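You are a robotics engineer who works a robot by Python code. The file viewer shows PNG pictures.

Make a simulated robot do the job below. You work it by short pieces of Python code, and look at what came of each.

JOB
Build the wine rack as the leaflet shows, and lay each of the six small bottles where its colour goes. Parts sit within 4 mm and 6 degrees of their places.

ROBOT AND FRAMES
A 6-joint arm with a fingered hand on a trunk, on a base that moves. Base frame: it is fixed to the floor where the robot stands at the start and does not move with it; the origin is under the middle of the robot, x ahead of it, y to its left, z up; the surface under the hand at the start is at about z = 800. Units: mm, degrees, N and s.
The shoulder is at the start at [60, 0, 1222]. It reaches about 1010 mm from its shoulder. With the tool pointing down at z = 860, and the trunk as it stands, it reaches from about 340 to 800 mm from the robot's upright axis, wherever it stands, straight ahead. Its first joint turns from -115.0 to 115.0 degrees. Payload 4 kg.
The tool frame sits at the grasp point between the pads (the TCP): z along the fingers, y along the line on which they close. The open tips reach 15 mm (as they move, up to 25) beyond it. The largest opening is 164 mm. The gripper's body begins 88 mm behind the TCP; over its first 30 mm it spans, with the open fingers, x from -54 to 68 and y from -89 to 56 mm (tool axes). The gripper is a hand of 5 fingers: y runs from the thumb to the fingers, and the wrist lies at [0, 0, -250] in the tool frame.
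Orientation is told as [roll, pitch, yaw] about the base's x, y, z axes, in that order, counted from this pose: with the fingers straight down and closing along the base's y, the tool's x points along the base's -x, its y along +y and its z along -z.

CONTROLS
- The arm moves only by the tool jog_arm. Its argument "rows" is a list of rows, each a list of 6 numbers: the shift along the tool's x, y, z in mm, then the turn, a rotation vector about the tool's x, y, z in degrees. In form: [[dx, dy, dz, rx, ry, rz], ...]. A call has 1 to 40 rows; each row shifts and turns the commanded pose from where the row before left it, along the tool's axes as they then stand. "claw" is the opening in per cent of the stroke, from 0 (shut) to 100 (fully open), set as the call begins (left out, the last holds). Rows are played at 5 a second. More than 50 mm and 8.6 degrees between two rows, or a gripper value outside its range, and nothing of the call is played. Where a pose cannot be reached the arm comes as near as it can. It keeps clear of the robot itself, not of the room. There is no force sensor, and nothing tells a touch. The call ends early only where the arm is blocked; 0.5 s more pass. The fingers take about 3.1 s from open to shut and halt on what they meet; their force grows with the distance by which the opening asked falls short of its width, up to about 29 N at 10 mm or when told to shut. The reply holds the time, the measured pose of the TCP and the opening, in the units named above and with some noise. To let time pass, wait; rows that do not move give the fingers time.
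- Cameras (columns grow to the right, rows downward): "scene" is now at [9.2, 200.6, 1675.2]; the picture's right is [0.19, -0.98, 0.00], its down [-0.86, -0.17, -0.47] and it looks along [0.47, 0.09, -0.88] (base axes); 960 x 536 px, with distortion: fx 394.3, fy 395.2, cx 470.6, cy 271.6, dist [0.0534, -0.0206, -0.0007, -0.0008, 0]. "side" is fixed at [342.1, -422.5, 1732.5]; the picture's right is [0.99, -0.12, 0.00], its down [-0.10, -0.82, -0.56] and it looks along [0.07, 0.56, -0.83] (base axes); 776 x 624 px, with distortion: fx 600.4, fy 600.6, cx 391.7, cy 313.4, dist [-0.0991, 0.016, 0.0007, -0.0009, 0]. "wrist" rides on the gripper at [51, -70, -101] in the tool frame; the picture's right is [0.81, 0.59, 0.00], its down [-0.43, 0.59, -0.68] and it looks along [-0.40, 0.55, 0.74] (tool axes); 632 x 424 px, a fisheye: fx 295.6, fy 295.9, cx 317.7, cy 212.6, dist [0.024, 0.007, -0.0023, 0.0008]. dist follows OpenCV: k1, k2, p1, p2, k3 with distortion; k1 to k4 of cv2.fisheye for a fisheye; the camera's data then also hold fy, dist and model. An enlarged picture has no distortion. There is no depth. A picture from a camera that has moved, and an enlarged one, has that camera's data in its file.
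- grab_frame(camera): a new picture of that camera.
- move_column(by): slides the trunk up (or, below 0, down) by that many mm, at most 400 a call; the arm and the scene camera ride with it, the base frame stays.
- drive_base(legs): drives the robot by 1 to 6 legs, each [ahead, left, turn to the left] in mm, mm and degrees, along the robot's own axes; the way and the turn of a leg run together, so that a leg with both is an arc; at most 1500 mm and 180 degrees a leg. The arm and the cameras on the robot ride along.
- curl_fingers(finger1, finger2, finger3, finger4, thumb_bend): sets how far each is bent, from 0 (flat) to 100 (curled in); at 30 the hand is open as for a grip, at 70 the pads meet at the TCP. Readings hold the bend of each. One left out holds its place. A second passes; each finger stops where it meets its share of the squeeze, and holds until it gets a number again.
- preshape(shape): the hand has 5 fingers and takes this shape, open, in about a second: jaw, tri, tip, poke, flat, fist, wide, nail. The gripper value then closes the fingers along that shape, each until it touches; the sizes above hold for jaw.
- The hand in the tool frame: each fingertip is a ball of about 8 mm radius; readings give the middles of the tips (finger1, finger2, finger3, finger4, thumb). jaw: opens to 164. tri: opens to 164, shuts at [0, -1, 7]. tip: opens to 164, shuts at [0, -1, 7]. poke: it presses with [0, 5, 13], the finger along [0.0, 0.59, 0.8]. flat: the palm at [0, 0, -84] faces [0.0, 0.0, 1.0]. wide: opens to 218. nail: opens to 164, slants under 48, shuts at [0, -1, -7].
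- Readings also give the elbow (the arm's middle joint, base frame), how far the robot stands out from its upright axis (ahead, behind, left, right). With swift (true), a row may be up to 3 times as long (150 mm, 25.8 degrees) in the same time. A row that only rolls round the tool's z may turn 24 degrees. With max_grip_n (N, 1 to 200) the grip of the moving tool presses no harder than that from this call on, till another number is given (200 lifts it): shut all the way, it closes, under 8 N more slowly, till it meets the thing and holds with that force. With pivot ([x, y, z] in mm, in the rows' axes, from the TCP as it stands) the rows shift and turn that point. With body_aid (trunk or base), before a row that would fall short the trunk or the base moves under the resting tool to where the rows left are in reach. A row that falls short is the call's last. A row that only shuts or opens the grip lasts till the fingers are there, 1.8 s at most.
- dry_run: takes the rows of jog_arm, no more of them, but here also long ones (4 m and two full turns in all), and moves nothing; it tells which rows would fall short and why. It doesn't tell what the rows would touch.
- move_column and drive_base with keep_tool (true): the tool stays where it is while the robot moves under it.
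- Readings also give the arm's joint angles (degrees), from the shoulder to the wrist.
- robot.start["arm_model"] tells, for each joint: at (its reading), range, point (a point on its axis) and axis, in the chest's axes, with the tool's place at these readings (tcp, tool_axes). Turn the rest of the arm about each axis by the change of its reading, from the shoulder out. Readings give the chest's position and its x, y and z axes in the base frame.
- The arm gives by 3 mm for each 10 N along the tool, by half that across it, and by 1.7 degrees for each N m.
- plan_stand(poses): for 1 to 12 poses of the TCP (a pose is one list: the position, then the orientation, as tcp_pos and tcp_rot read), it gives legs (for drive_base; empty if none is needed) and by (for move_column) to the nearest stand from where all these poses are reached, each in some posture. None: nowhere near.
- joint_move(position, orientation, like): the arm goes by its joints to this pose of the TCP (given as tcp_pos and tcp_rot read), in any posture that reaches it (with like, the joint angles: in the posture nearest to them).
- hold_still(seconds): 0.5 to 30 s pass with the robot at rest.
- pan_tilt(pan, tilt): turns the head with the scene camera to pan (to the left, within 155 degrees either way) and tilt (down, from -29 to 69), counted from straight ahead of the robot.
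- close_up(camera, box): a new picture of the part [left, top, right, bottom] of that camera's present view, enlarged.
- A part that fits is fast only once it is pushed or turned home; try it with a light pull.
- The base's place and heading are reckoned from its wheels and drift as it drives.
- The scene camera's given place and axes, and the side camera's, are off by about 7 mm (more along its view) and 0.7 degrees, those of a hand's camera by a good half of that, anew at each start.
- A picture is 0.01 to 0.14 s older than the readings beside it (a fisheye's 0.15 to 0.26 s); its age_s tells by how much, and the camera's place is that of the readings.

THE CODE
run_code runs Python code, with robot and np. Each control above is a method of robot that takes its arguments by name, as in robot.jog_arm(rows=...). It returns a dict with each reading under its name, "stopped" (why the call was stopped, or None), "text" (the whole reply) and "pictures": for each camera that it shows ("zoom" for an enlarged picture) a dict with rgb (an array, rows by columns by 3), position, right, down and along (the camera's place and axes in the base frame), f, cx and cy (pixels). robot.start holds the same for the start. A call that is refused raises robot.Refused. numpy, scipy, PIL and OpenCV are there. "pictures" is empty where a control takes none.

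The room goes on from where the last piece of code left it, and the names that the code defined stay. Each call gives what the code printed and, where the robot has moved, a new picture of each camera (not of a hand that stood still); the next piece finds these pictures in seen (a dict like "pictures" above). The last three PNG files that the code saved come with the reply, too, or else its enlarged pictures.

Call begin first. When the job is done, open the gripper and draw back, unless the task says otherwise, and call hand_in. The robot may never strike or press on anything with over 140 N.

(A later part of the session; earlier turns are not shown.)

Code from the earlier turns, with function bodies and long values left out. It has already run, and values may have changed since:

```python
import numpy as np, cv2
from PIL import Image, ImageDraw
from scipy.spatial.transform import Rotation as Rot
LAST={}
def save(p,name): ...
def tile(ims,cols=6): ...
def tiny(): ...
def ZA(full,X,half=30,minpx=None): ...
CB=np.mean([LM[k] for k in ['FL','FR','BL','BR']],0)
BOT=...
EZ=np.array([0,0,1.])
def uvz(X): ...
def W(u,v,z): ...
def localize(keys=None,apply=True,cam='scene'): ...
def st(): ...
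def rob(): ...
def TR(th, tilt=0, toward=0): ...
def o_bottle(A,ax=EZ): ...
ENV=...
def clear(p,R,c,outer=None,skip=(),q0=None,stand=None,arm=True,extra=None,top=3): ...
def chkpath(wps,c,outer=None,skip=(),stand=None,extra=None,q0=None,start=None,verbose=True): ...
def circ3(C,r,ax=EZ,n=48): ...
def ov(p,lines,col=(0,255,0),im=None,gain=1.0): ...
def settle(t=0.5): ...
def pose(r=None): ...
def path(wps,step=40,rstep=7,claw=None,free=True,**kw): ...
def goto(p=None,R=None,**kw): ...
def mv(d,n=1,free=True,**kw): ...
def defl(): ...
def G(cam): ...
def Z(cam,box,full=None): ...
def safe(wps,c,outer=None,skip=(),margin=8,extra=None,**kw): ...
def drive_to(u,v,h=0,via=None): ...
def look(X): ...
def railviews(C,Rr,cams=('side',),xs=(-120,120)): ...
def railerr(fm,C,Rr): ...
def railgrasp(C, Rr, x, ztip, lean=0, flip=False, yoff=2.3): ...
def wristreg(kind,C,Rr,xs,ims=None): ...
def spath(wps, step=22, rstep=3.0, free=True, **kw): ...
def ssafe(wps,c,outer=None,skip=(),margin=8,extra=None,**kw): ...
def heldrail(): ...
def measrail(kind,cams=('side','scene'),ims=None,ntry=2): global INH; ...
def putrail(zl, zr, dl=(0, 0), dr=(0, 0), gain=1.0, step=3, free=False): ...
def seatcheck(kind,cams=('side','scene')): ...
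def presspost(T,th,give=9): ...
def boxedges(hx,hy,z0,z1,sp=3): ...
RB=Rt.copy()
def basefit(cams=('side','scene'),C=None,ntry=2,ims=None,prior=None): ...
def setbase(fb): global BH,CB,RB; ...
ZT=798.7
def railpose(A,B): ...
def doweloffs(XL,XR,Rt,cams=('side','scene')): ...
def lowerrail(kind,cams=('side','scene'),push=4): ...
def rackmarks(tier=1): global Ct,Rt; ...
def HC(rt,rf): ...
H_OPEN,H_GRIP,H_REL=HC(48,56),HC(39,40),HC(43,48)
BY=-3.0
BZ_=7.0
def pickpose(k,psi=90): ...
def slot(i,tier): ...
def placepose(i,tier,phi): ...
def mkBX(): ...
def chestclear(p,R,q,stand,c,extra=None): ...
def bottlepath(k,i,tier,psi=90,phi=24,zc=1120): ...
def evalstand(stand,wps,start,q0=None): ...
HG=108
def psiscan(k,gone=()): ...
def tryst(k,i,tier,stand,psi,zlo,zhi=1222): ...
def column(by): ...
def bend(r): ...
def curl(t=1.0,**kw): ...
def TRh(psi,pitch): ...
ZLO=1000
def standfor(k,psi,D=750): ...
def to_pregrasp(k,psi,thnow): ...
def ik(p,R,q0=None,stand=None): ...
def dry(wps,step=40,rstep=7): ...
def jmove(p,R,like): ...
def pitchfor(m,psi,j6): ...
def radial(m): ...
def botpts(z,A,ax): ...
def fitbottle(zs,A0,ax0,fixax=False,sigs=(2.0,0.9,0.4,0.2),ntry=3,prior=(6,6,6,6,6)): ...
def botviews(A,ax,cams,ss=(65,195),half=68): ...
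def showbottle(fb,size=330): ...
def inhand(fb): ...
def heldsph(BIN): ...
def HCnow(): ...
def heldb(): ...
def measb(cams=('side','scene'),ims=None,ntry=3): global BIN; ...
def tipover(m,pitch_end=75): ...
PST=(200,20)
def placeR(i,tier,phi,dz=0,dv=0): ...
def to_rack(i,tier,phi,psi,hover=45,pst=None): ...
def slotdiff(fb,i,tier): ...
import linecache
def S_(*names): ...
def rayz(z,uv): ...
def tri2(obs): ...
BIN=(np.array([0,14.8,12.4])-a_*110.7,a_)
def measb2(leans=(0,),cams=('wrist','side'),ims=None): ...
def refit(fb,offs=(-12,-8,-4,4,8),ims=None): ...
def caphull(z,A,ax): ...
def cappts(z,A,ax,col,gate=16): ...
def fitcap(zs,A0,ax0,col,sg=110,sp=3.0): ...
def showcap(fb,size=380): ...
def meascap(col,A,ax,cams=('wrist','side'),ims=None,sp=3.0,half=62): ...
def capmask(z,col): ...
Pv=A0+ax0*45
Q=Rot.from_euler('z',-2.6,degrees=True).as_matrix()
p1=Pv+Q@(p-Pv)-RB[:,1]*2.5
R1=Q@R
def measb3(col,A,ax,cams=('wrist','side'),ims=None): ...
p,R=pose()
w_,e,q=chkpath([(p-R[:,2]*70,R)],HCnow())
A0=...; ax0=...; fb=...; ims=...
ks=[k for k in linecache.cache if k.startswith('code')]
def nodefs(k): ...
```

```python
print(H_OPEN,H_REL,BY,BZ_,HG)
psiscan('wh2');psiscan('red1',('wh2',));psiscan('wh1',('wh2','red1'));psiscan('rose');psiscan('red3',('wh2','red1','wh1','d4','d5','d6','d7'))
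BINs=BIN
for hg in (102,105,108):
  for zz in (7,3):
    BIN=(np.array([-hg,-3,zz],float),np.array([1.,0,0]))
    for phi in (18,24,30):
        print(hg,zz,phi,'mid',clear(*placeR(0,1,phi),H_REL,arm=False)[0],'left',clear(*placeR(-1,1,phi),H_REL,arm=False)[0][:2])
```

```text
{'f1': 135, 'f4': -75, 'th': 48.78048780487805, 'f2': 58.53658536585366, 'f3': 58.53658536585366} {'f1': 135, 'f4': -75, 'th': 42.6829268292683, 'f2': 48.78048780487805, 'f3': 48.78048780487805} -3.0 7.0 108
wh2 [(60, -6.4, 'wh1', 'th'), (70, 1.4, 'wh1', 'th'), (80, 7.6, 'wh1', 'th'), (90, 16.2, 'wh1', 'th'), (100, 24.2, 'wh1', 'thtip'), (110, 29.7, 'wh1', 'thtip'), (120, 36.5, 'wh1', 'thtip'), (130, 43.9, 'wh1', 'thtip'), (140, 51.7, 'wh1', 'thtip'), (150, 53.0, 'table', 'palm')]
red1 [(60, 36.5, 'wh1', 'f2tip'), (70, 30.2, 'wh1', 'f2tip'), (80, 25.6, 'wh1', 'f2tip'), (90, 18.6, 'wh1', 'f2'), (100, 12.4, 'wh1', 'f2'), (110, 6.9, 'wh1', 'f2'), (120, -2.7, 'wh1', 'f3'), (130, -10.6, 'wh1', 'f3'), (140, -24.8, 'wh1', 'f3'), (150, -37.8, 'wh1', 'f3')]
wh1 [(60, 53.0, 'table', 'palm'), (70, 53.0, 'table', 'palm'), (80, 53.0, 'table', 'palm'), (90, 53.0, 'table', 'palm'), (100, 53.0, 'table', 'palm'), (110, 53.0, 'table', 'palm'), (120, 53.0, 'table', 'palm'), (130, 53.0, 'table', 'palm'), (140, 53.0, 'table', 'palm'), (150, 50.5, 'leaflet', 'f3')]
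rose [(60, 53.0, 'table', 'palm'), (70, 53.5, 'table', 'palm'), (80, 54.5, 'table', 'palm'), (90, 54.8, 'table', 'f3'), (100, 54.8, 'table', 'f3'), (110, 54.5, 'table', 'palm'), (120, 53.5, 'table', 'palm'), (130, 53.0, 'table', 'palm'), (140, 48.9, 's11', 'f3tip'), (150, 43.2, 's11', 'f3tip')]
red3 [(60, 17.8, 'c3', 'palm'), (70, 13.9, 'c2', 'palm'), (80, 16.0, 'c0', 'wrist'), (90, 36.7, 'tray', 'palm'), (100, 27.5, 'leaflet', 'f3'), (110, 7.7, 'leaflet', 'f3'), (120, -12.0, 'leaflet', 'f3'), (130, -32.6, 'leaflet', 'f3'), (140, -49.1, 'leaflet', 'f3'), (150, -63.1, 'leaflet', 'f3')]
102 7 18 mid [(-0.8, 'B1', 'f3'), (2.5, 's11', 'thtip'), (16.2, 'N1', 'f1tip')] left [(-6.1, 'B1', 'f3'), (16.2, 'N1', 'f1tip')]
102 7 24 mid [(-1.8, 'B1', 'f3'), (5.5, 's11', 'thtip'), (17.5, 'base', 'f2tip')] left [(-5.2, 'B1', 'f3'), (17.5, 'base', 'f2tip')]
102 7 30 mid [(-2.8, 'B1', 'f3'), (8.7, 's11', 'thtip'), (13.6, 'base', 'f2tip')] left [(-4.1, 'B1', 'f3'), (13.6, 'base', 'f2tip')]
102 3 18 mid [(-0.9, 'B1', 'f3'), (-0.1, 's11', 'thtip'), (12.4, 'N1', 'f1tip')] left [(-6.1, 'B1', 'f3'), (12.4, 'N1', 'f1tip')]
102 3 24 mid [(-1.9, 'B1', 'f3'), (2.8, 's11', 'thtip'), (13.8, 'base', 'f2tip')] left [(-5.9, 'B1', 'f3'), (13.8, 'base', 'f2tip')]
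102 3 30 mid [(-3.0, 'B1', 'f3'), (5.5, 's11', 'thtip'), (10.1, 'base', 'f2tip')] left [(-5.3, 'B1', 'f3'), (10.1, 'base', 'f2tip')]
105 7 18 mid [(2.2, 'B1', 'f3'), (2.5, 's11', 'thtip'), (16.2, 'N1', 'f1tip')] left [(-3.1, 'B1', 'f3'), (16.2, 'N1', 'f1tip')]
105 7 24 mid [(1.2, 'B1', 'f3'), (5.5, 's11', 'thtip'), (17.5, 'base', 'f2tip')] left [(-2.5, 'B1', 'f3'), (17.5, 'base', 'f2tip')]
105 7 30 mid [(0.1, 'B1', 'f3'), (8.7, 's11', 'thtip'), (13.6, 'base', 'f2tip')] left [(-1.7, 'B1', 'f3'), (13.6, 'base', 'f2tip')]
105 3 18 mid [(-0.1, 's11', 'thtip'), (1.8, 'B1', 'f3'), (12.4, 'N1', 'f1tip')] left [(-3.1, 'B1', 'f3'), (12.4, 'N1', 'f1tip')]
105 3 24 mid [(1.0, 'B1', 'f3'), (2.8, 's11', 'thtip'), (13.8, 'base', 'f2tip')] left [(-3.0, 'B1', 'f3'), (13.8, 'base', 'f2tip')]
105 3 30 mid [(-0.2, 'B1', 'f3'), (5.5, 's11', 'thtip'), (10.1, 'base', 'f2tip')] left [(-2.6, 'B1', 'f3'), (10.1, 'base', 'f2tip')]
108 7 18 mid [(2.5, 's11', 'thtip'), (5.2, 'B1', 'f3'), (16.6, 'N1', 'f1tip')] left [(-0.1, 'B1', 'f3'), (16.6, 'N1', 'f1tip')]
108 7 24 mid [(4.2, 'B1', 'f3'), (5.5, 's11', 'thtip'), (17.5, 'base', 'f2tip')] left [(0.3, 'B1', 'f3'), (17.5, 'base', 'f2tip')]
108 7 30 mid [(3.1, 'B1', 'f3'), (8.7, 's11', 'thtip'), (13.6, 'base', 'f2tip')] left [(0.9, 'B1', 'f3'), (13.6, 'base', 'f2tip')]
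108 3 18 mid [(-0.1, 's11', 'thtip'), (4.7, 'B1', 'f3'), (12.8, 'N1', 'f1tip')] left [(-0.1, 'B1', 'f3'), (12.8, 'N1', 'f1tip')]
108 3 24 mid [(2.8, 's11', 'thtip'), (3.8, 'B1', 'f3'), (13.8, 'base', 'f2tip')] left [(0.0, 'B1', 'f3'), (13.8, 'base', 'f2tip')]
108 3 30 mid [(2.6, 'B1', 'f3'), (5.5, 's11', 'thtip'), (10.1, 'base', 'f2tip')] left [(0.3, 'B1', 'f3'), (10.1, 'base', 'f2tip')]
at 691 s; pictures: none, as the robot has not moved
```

```python
def stand2(k,psi,D=690):
    u,v,_=uvz(np.r_[BOT[k],0]);a=np.radians(psi);return u-D*np.cos(a),v-D*np.sin(a)-60
def drivecheck(u,v,extra=None):
    (u0,v0),h=rob();p,R=pose();out=[]
    for t in np.linspace(0,1,14):
        d=W(u-u0,v-v0,0)*t
        out.append(clear(p+d,R,HCnow(),stand=(u0+(u-u0)*t,v0+(v-v0)*t,h,LAST['chest position'][2]),extra=extra,top=1)[0][0])
    print('drive clearance',min(out))
    if min(out)[0]<25: raise RuntimeError('drive')
def bot_go(k,psi):
    (u0,v0),h=rob();p,R=pose();th=psi+90
    m=W(u0+20,v0+540,1160)
    safe([(np.r_[p[:2],1160],R),(m,TR(330))],HCnow())
    curl(1.5,finger1=0,finger4=100,finger2=bend(56),finger3=bend(56),thumb_bend=bend(48))
    u,v=stand2(k,psi);drivecheck(u,v);drive_to(u,v);look(W(300,620,880))
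    (u0,v0),h=rob();goto(W(u0,v0+550,1160),TR(300));settle();localize();print(rob())
def bot_pre(k,psi):
    pg,Rg=pickpose(k,psi);z=Rg[:,2];dz=LAST['chest position'][2]-ZLO;pre=pg-z*120+[0,0,10];hi=pre+[0,0,dz];m=np.r_[(pre-z*20)[:2],1140]
    safe([(m,TR(245)),(m,TR(psi+90))],H_OPEN,rstep=8)
    ps=radial(m);p1,q1=pitchfor(m,ps,14);p2,q2=pitchfor(m,ps,-14);print(ps,p1,q1,p2,q2)
    safe([(m,TRh(ps,p1))],H_OPEN)
    w_,e,q=chkpath([(m,TRh(ps,p2))],H_OPEN)
    if w_[0][0]<15: raise RuntimeError('tight')
    jmove(m,TRh(ps,p2),q2)
    safe([(hi,Rg)],H_OPEN)
    (u0,v0),h=rob();zc=LAST['chest position'][2]
    o=min(clear(hi-[0,0,t],Rg,H_OPEN,stand=(u0,v0,h,zc-t),top=1)[0][0] for t in np.linspace(0,dz,8));print('column',o)
    if o[0]<12: raise RuntimeError('column')
    column(-dz);st()
HG=109;k='wh2';psi=100
bot_go(k,psi);st();tiny()
```

```text
path [(124.7, 'leaflet', 'f3tip'), (140.9, 'rose', 'f1'), (147.3, 's11', 'f3tip'), (157.6, 'N1', 'f1tip')] ikerr 0.0 qmin [   2.   10.   92.  -22.   49. -105.] qmax [ 14.  29. 107.  -0.  64. -62.]
bend [7.0, 46.0, 46.0, 100.0, 50.0] tips [[111.4, -35.6, -10.3], [33.8, 47.5, 6.0], [-34.3, 47.6, 7.2], [20.2, 5.7, -46.4], [0.3, -48.7, 7.0]]
drive clearance (137.2, 'leaflet', 'f3')
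robot (array([ 101.19, -239.2 ]), np.float64(0.11838027593854861)) None
localize: too few [] 
(array([ 101.19, -239.2 ]), np.float64(0.11838027593854861))
t 703.1 tcp [ 319.24   68.85 1159.3 ] uvz [  99.99  310.9  1159.3 ] rpy [ -0.05  -0.05 -29.89] w 97.9 J [0.0, 12.3, 0.0, 104.3, -0.1, 63.4, -30.4]
at 703 s; pictures: scene, wrist, side, t.png
```

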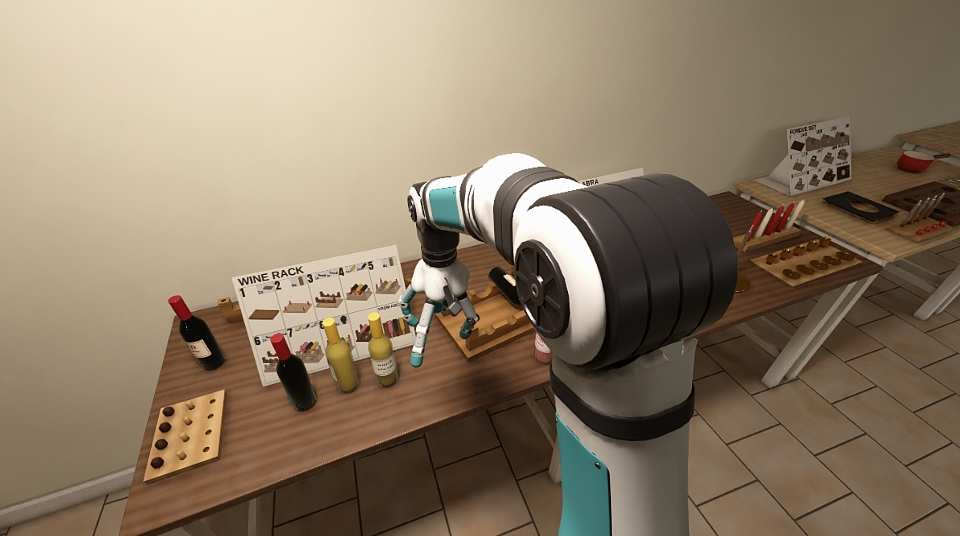

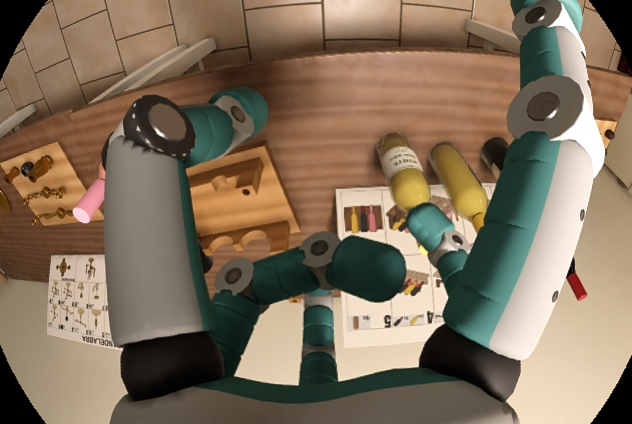

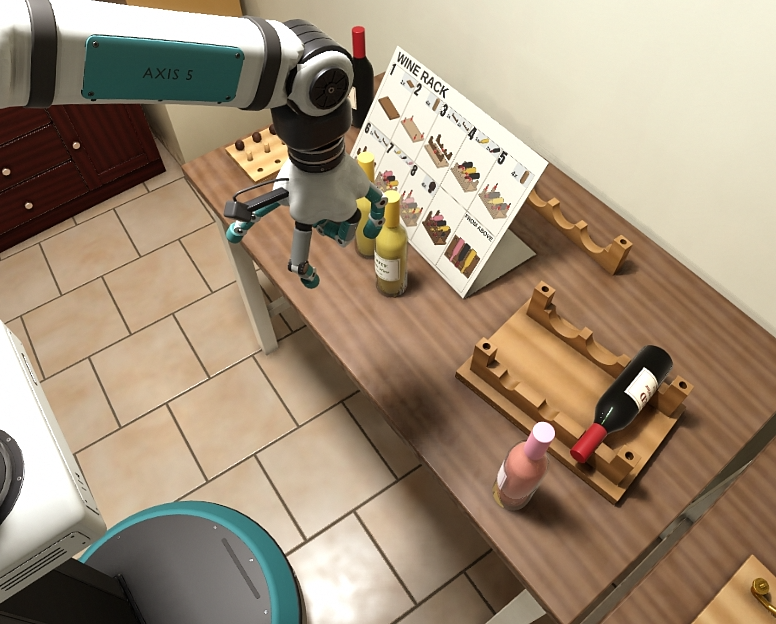

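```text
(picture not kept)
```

```python
zl=Z('side',[380,120,550,280]);Image.fromarray(zl['rgb']).save('a.png')
bot_pre(k,psi)
pg,Rg=pickpose(k,psi);z=Rg[:,2];A0=np.r_[BOT[k],ZT]
fb=fitbottle(botviews(A0,EZ,('side','scene')),A0,EZ,fixax=True);print(uvz(fb['A']-A0),fb['score'],fb['alt']);a=showbottle(fb)
fb=fitbottle(botviews(A0,EZ,('wrist',)),A0,EZ,fixax=True);print('wrist',Rg.T@(fb['A']-A0),fb['score'],fb['alt'])
save(tile([a,showbottle(fb)],1),'b.png')
```

```text
path [(106.2, 'wh2', 'f1tip'), (125.8, 'wh1', 'f1tip'), (180.4, 'red1', 'f1tip'), (276.1, 'leaflet', 'f1tip')] ikerr 0.0 qmin [-10.  14.  94.  -0.  63. -19.] qmax [ -2.  22. 103.  -0.  64.  90.]
99.42480914918923 54.0 [ -9.53   3.86   0.   125.46  -0.04  14.66  90.05] 36.0 [ -9.53   2.34   0.   137.32   0.05 -13.68  89.96]
path [(123.0, 'wh2', 'f1tip'), (143.2, 'wh1', 'f1tip'), (210.0, 'red1', 'f1tip'), (286.3, 'leaflet', 'f1tip')] ikerr 0.0 qmin [-10.   4. 103.  -0.  15.  90.] qmax [-10.  16. 125.   0.  52.  90.]
path [(155.6, 'wh2', 'thtip'), (188.2, 'wh1', 'thtip'), (244.5, 'red1', 'thtip'), (289.3, 'N1', 'f3tip')] ikerr 0.0 qmin [-10.   2. 132.   0. -14.  90.] qmax [-10.   2. 137.   1.   1.  90.]
joint_move took 1.4 [-9.4, 2.3, 0.0, 137.3, -0.5, -13.6, 90.6]
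path [(123.0, 'wh2', 'f3tip'), (171.6, 'wh1', 'thtip'), (230.6, 'red1', 'thtip'), (266.0, 'N1', 'f3')] ikerr 0.0 qmin [-10.   6. 140.  -1. -77.  90.] qmax [ -9.  26. 143.   0. -29.  90.]
column (65.8, 'table', 'f3')
t 715.6 tcp [329.81 183.03 918.3 ] uvz [  6.4  377.13 918.3 ] rpy [178.1   89.9   38.22] w 97.9 J [-8.8, 25.5, 0.0, 141.4, -1.5, -77.1, 90.4]
[ 1.08  0.3  -2.12] [('side', 72), ('side', 92), ('scene', 45), ('scene', 131)] [342, 342, 342]
wrist [1.91 1.73 0.28] [('wrist', 47), ('wrist', 92)] [140, 140, 140]
at 716 s; pictures: scene, wrist, side, a.png, b.png
```

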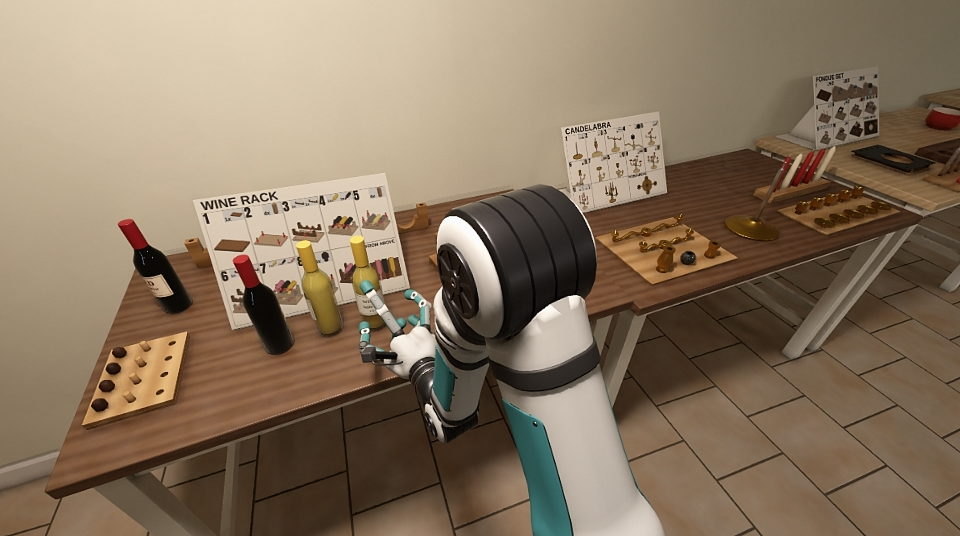

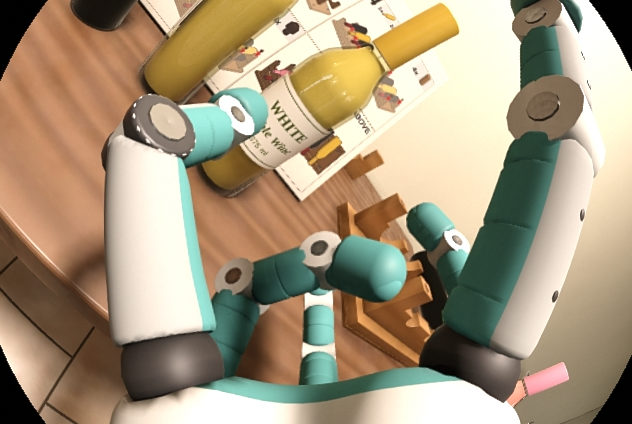

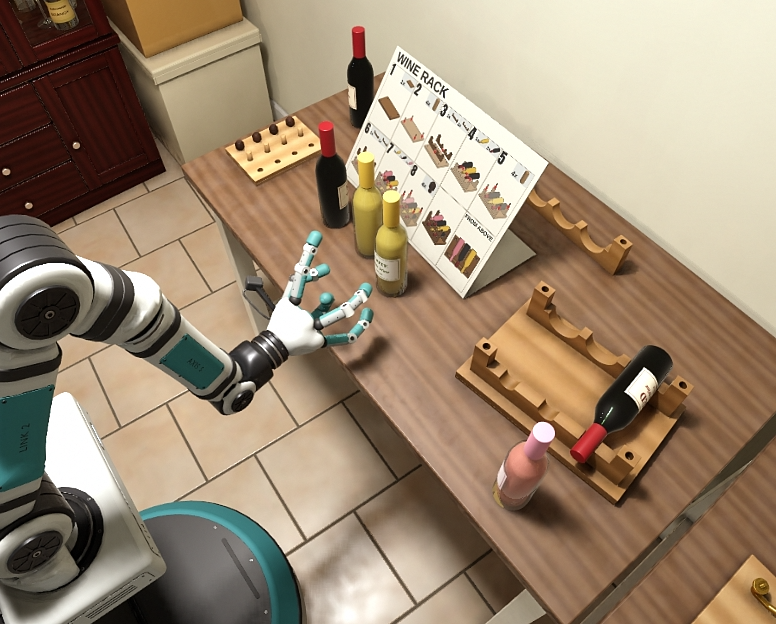

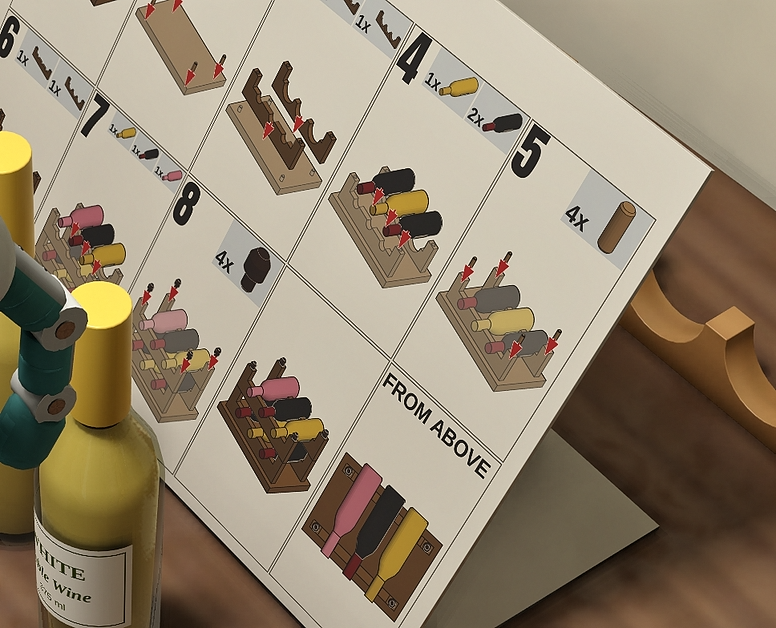

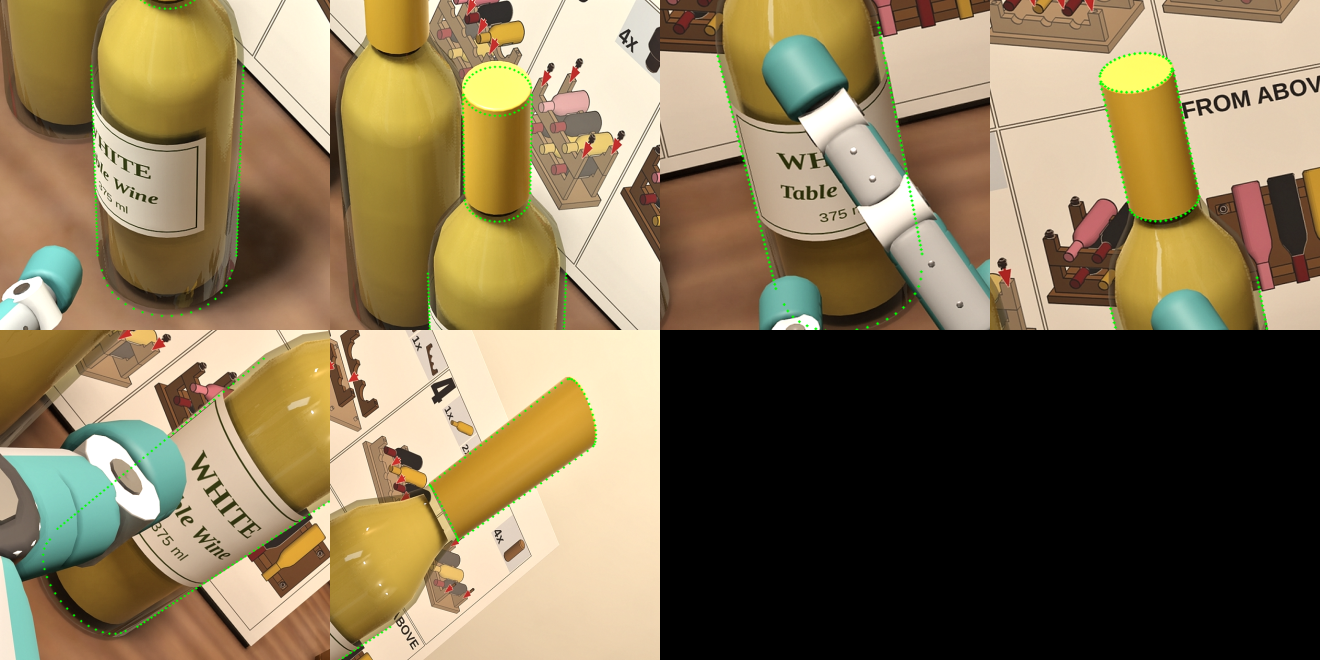

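```python
def bot_approach(k,psi,off=None,bz=6.0):
    pg,Rg=pickpose(k,psi);z=Rg[:,2];A0=np.r_[BOT[k],ZT];off=np.zeros(3) if off is None else off
    safe([(pg+off-z*90,Rg),(pg+off-z*60,Rg)],H_OPEN,step=12,margin=5);settle()
    fb=fitbottle(botviews(A0+off,EZ,('wrist',)),A0+off,EZ,fixax=True,prior=(3,3,3,6,6));off=fb['A']-A0;print('wrist',Rg.T@off,fb['score'],fb['alt'])
    if np.linalg.norm(off)>9: raise RuntimeError('off')
    goto(pg+off-z*22,Rg,step=8);settle()
    fb=fitbottle(botviews(A0+off,EZ,('wrist',),ss=(100,195)),A0+off,EZ,fixax=True,prior=(1.5,1.5,1.5,6,6));off=fb['A']-A0;print('wrist',Rg.T@off,fb['score'],fb['alt'])
    goto(pg+off+z*(BZ_-bz),Rg,step=4);settle()
    fb=fitbottle(botviews(A0+off,EZ,('wrist',),ss=(100,195)),A0+off,EZ,fixax=True,prior=(1.5,1.5,1.5,6,6));p,R=pose();print('bottle in tool',R.T@(fb['A']+HG*EZ-p),fb['score'],fb['alt'])
    a=showbottle(fb,420);sd=G('side');b=ZA(sd,p,70)
    if b is not None:
        tips=np.array(LAST['fingertips'])@R.T+p-off
        b=ov(b,[circ3(t,9,t-b['position']) for t in tips]);a=tile([a,cv2.resize(b,(519,420))],2)
    save(a,'z1.png');return fb
fb=bot_approach(k,psi,Rg@[1.9,1.7,0.3],bz=5.5)
```

```text
path [(34.7, 'wh2', 'thtip'), (55.9, 'table', 'palm'), (72.1, 'wh1', 'thtip'), (152.5, 'leaflet', 'f3tip')] ikerr 0.0 qmin [ -9.  28. 131.  -1. -76.  90.] qmax [ -9.  31. 139.  -1. -72.  90.]
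wrist [ 1.9   0.37 -1.04] [('wrist', 31), ('wrist', 106)] [137, 137, 137]
wrist [ 2.52  0.71 -0.68] [('wrist', 49), ('wrist', 80)] [130, 129, 110]
bottle in tool [ 0.31 -2.46  6.87] [('wrist', 36), ('wrist', 75)] [111, 100, 111]
at 722 s; pictures: scene, wrist, side, z1.png
```

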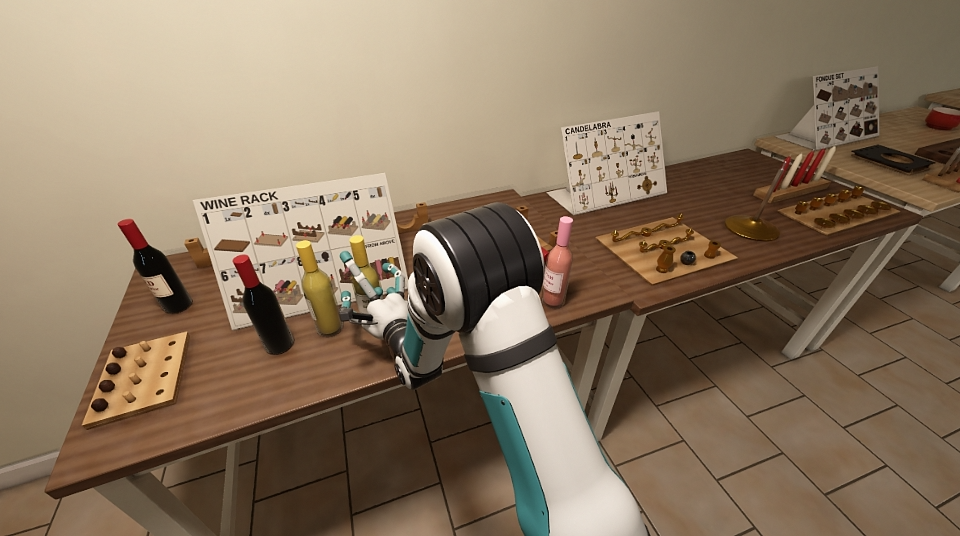

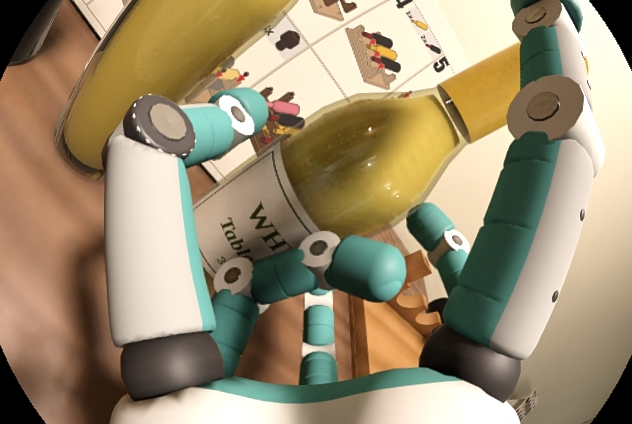

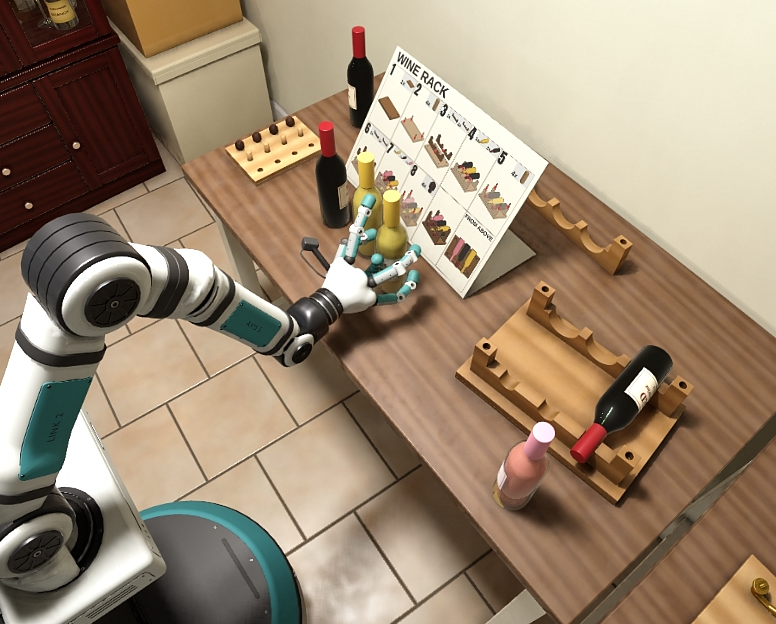

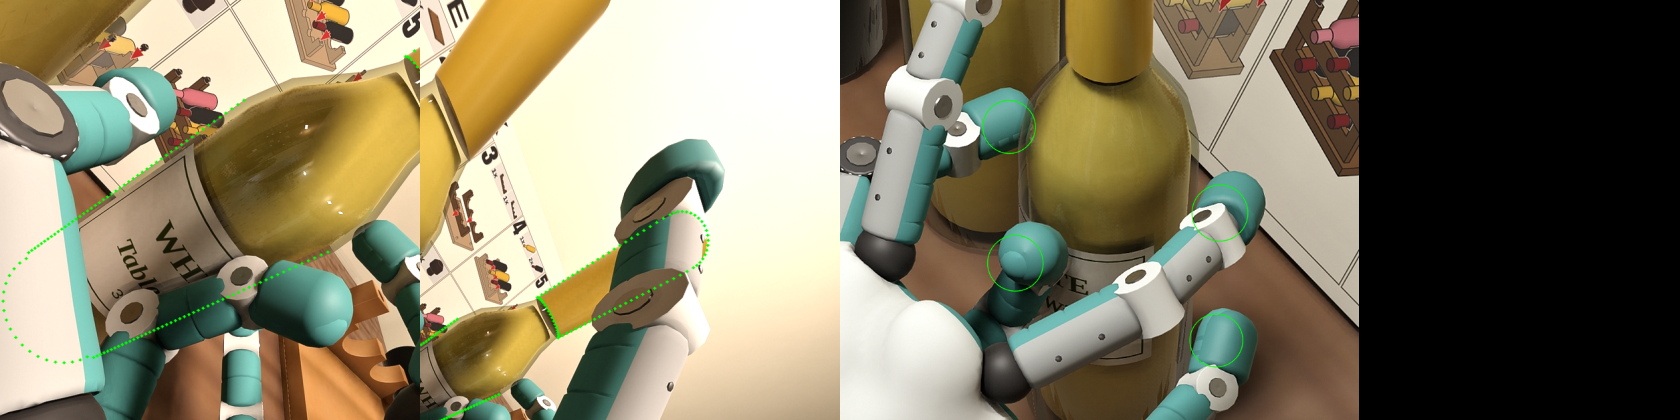

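```python
def bot_close(k,deeper=2.0,thumb=55.8):
    global BIN
    p,R=pose();A0=np.r_[BOT[k],ZT]
    if abs(deeper)>0.3: mv(R[:,2]*deeper,2);settle()
    curl(1.0,finger2=63,finger3=63,thumb_bend=thumb);print(LAST['grip_width'],defl())
    mv([0,0,12],6,free=False);settle(1.0);print(defl(),LAST['bend'],LAST['fingertips'])
    p,R=pose();A=p+R@[-HG,-1,5]
    fw=fitbottle(botviews(A,EZ,('wrist',),ss=(100,195)),A,EZ,prior=(3,3,3,3,3));BIN=inhand(fw)
    fb=fitbottle(botviews(A,EZ,('side','scene')),A,EZ,prior=(4,4,4,4,4));inhand(fb);print('lifted',uvz(fb['A']-A0))
    save(np.hstack([showbottle(fw,300),showbottle(fb,300)]),'z1.png')
bot_close(k)
```

```text
bend [7.0, 57.0, 57.0, 100.0, 54.0] tips [[111.4, -35.6, -10.3], [17.1, 28.2, 8.7], [-19.4, 28.2, 9.4], [21.9, 7.4, -46.5], [0.6, -40.8, 6.9]]
97.1 [ 0.76  0.03 -0.87]
[ 1.16 -0.08 -0.17] [7.0, 57.0, 57.0, 100.0, 54.0] [[111.4, -35.6, -10.3], [15.5, 29.8, 9.1], [-17.9, 27.9, 10.1], [19.8, 8.6, -47.3], [0.2, -39.8, 7.1]]
in hand: grip at 108.5 axis y,z [-1.16  8.01] lean y,z [-0.68  0.05] [('wrist', 32), ('wrist', 72)] [104, 104, 91]
in hand: grip at 114.3 axis y,z [-4.79  5.06] lean y,z [-0.18  0.48] [('side', 27), ('side', 83), ('scene', 27), ('scene', 103)] [217, 223, 240]
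lifted [-0.62 -0.54  8.95]
at 728 s; pictures: scene, wrist, side, z1.png
```

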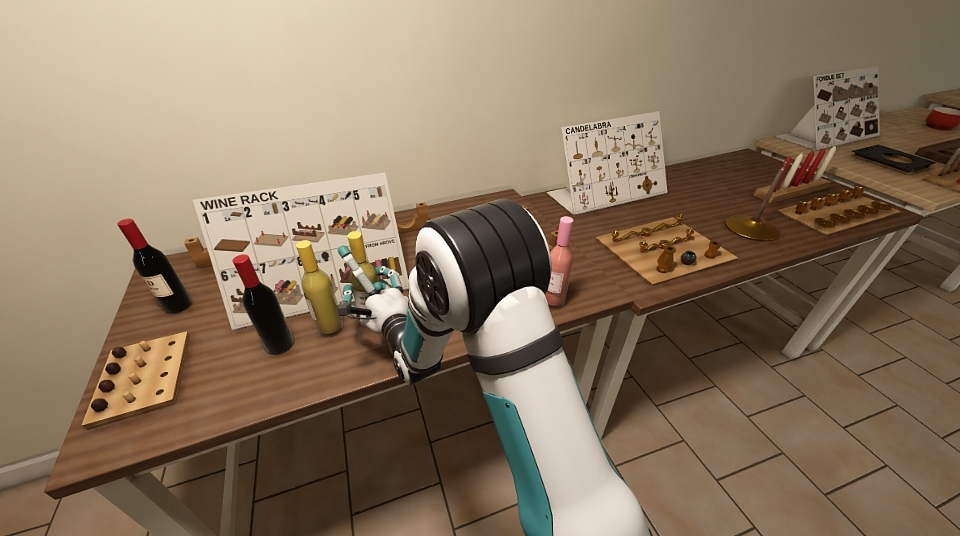

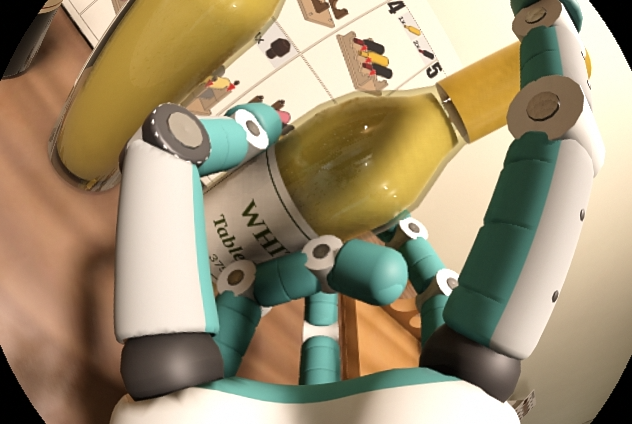

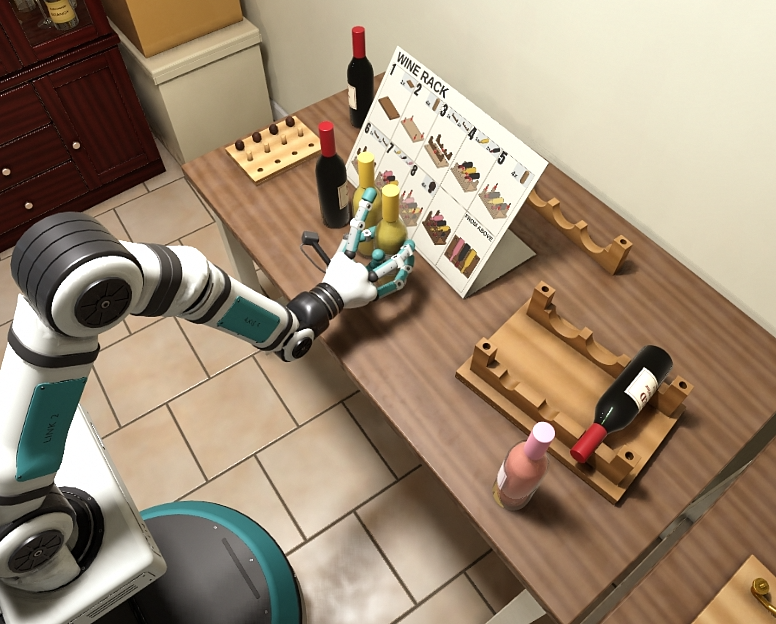

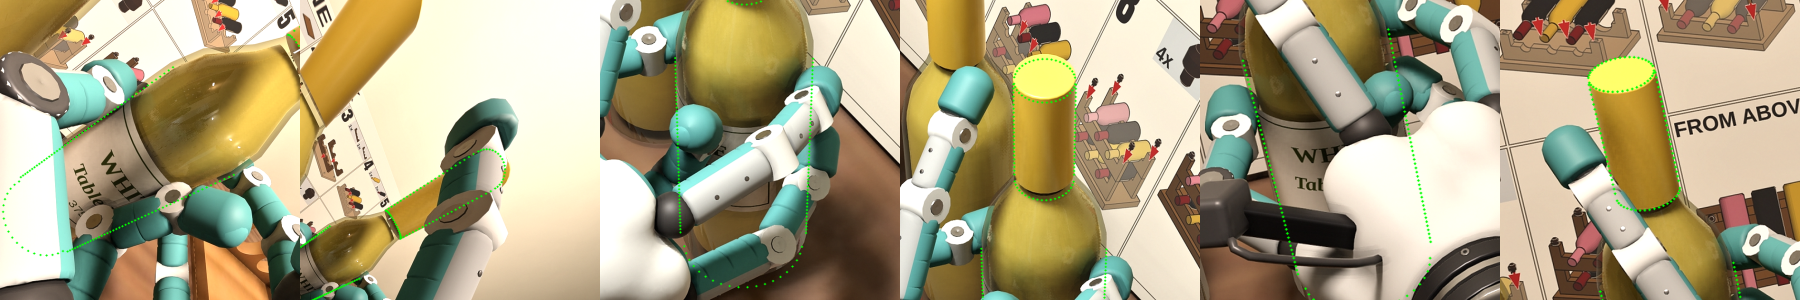

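```python
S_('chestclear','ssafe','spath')
def bot_carry(k,pst=None):
    pst=pst or PST;ENV.pop(k,None);hs=heldsph(BIN)
    p,R=pose();z=R[:,2];m=p-z*65+[0,0,45]
    ssafe([(p+[0,0,20],R),(m,R)],HCnow(),extra=hs,step=12,margin=5)
    column(1222-LAST['chest position'][2]);(u0,v0),h=rob()
    m=W(u0+50,v0+630,1205);R=TRh(radial(m),12)
    q,e=ik(m,R);print('chest',chestclear(m,R,q,None,HCnow(),hs))
    ssafe([(m,R)],HCnow(),extra=hs,step=20,rstep=3,margin=15)
    drivecheck(*pst,extra=hs);drive_to(*pst);look(CB+[0,0,60]);localize();st();print(LAST['fingertips'])
bot_carry(k);tiny()
```

```text
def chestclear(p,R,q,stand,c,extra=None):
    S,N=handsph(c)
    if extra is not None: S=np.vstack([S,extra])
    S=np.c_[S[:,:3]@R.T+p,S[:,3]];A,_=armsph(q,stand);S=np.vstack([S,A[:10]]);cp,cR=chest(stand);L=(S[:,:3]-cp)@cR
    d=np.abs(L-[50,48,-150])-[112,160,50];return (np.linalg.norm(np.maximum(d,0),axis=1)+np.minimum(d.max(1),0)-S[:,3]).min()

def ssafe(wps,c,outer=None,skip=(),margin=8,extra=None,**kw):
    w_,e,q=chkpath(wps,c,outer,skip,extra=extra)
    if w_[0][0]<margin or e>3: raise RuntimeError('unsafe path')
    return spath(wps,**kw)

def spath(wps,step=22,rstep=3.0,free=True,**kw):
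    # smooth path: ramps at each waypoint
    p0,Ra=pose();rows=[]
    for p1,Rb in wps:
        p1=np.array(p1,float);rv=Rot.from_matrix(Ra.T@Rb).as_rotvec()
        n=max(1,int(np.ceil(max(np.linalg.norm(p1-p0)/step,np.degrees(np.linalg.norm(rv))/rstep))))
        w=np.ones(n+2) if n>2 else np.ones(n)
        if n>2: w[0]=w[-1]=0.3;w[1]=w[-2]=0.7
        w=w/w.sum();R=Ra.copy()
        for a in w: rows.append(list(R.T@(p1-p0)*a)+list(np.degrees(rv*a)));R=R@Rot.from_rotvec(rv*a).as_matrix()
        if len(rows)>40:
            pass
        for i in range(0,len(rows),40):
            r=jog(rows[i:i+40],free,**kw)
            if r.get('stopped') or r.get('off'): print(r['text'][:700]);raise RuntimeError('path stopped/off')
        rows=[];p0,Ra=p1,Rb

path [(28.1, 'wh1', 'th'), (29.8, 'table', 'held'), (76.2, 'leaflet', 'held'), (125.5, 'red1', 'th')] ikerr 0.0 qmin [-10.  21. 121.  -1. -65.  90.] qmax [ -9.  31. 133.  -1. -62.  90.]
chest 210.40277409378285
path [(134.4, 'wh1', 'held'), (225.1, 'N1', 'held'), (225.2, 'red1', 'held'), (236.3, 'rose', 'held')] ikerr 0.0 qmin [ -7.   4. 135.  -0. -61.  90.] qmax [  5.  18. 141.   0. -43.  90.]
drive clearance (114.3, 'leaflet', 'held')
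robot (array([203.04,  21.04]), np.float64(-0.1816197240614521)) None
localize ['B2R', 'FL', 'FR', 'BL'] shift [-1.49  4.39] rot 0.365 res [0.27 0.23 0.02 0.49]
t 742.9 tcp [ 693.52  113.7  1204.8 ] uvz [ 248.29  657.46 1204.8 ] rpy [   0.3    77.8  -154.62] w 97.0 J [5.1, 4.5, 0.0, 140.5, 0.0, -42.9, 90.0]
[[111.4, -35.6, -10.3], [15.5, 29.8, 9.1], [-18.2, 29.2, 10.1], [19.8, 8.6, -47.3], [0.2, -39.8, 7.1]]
at 743 s; pictures: scene, wrist, side, t.png
```

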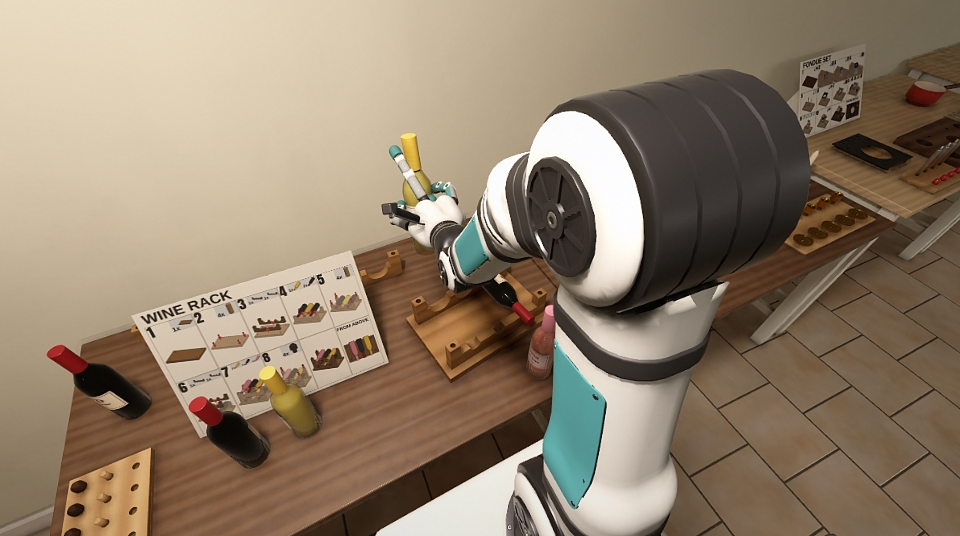

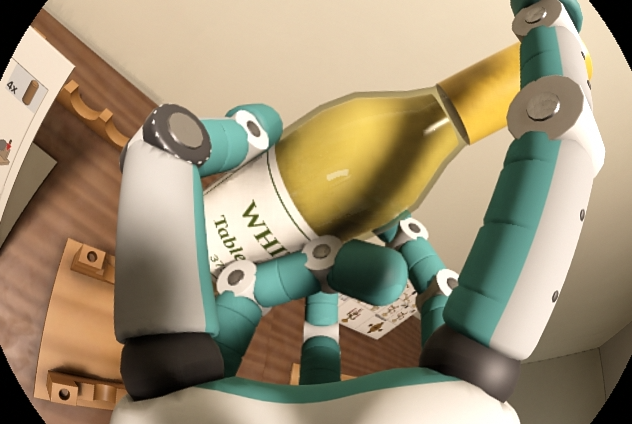

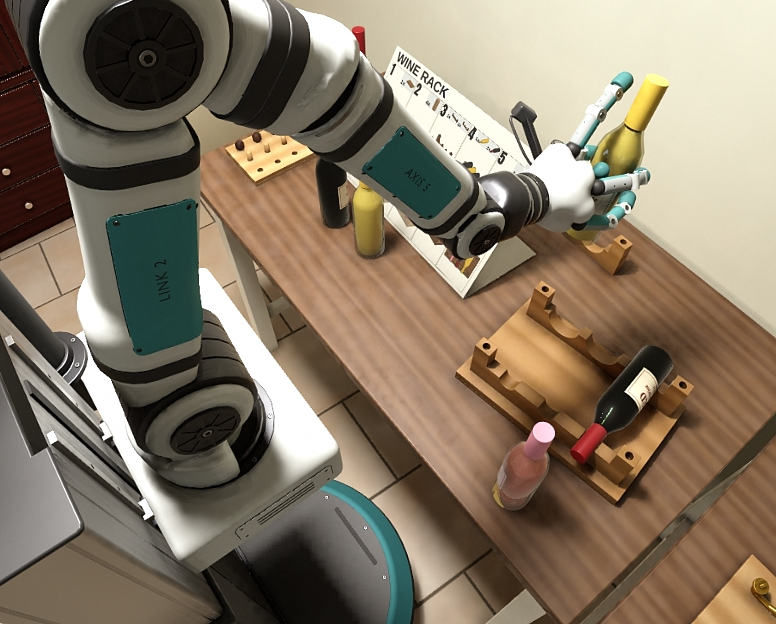

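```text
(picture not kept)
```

```python
def bot_hover(i,tier,phi,hover=45):
    hs=heldsph(BIN);m,R=pose();ps=radial(m);m=m-[0,0,25];p1,q1=pitchfor(m,ps,-12);p2,q2=pitchfor(m,ps,12);print(ps,p1,p2)
    ssafe([(m,TRh(ps,p1))],HCnow(),extra=hs,step=15,rstep=4,margin=15)
    w_,e,q=chkpath([(m,TRh(ps,p2))],HCnow(),extra=hs)
    if w_[0][0]<15: raise RuntimeError('tight')
    jmove(m,TRh(ps,p2),q2)
    pp,Rp=placeR(i,tier,phi,hover);zc=1110 if tier==1 else 1130;hi=np.r_[pp[:2],zc];th=ps+90
    ssafe([(m,TR(th))],HCnow(),extra=hs,step=15,rstep=5,margin=15)
    safe([(m*0.5+hi*0.5,TR((th+369)/2)),(hi,TR(369))],HCnow(),extra=hs,step=20,rstep=8,margin=15)
    ssafe([(pp,Rp)],HCnow(),extra=hs,step=20,rstep=4,margin=4);settle();st();print(LAST['fingertips'])
a_=np.array([1,np.radians(-0.4),0]);BIN=(np.array([0,-2.5,7.])-a_*109.5,a_/np.linalg.norm(a_))
bot_hover(0,1,24)
A,ax=heldb();ims=[];fb=measb3('wh',A,ax,cams=('wrist','side','scene'),ims=ims);inhand(fb);slotdiff(fb,0,1);Image.fromarray(ims[0]).save('a.png')
```

```text
85.32810667955216 33.0 48.0
path [(106.6, 'leaflet', 'thtip'), (178.5, 'B1', 'held'), (195.1, 'N1', 'held'), (235.4, 'rose', 'held')] ikerr 0.0 qmin [  5.   2. 132.   0. -32.  90.] qmax [  5.   3. 138.   1. -11.  90.]
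path [(106.5, 'leaflet', 'thtip'), (186.1, 'B1', 'held'), (196.5, 'N1', 'held'), (227.0, 'rose', 'held')] ikerr 0.2 qmin [  5.   2. 122.  -1.   1.  90.] qmax [  5.   3. 128.  -0.  12.  91.]
joint_move took 1.3 [5.0, 2.8, 0.0, 122.6, 0.3, 12.5, 89.7]
path [(106.5, 'leaflet', 'thtip'), (204.7, 'B1', 'held'), (205.6, 'N1', 'held'), (224.4, 'rose', 'held')] ikerr 0.0 qmin [ 5.  6. 84. -0. 25. 90.] qmax [  5.  24. 116.  -0.  71.  90.]
path [(67.9, 'leaflet', 'held'), (99.1, 'rose', 'held'), (191.2, 's11', 'held'), (201.0, 'N1', 'held')] ikerr 0.0 qmin [   5.   24.   85.   -0.   61. -114.] qmax [15. 25. 94.  0. 71. 80.]
path [(15.0, 'B1', 'held'), (28.7, 'N1', 'held'), (29.0, 's11', 'held'), (57.5, 'base', 'held')] ikerr 0.0 qmin [   5.   26.   97.  -42.   36. -111.] qmax [ 14.  42. 104.  -4.  56. -68.]
t 758.0 tcp [710.28   9.85 914.38] uvz [346.61 620.05 914.38] rpy [-23.97  -0.15  38.61] w 99.3 J [5.2, 41.3, 0.0, 104.7, -42.4, 35.4, -68.3]
[[111.5, -36.8, -10.3], [16.4, 24.2, 8.8], [-14.9, 24.0, 9.3], [20.1, 5.9, -46.9], [-0.3, -45.5, 8.0]]
in hand: grip at 109.9 axis y,z [-6.41  8.64] lean y,z [ -2.5  -17.05] [('wrist', 22), ('wrist', 45), ('side', 37), ('side', 73), ('scene', 8), ('scene', 7)] [189]
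vs slot: at back rail [10.67 -3.19 26.17] at front rail [-3.12  4.18 72.12]
at 758 s; pictures: scene, wrist, side, a.png
```

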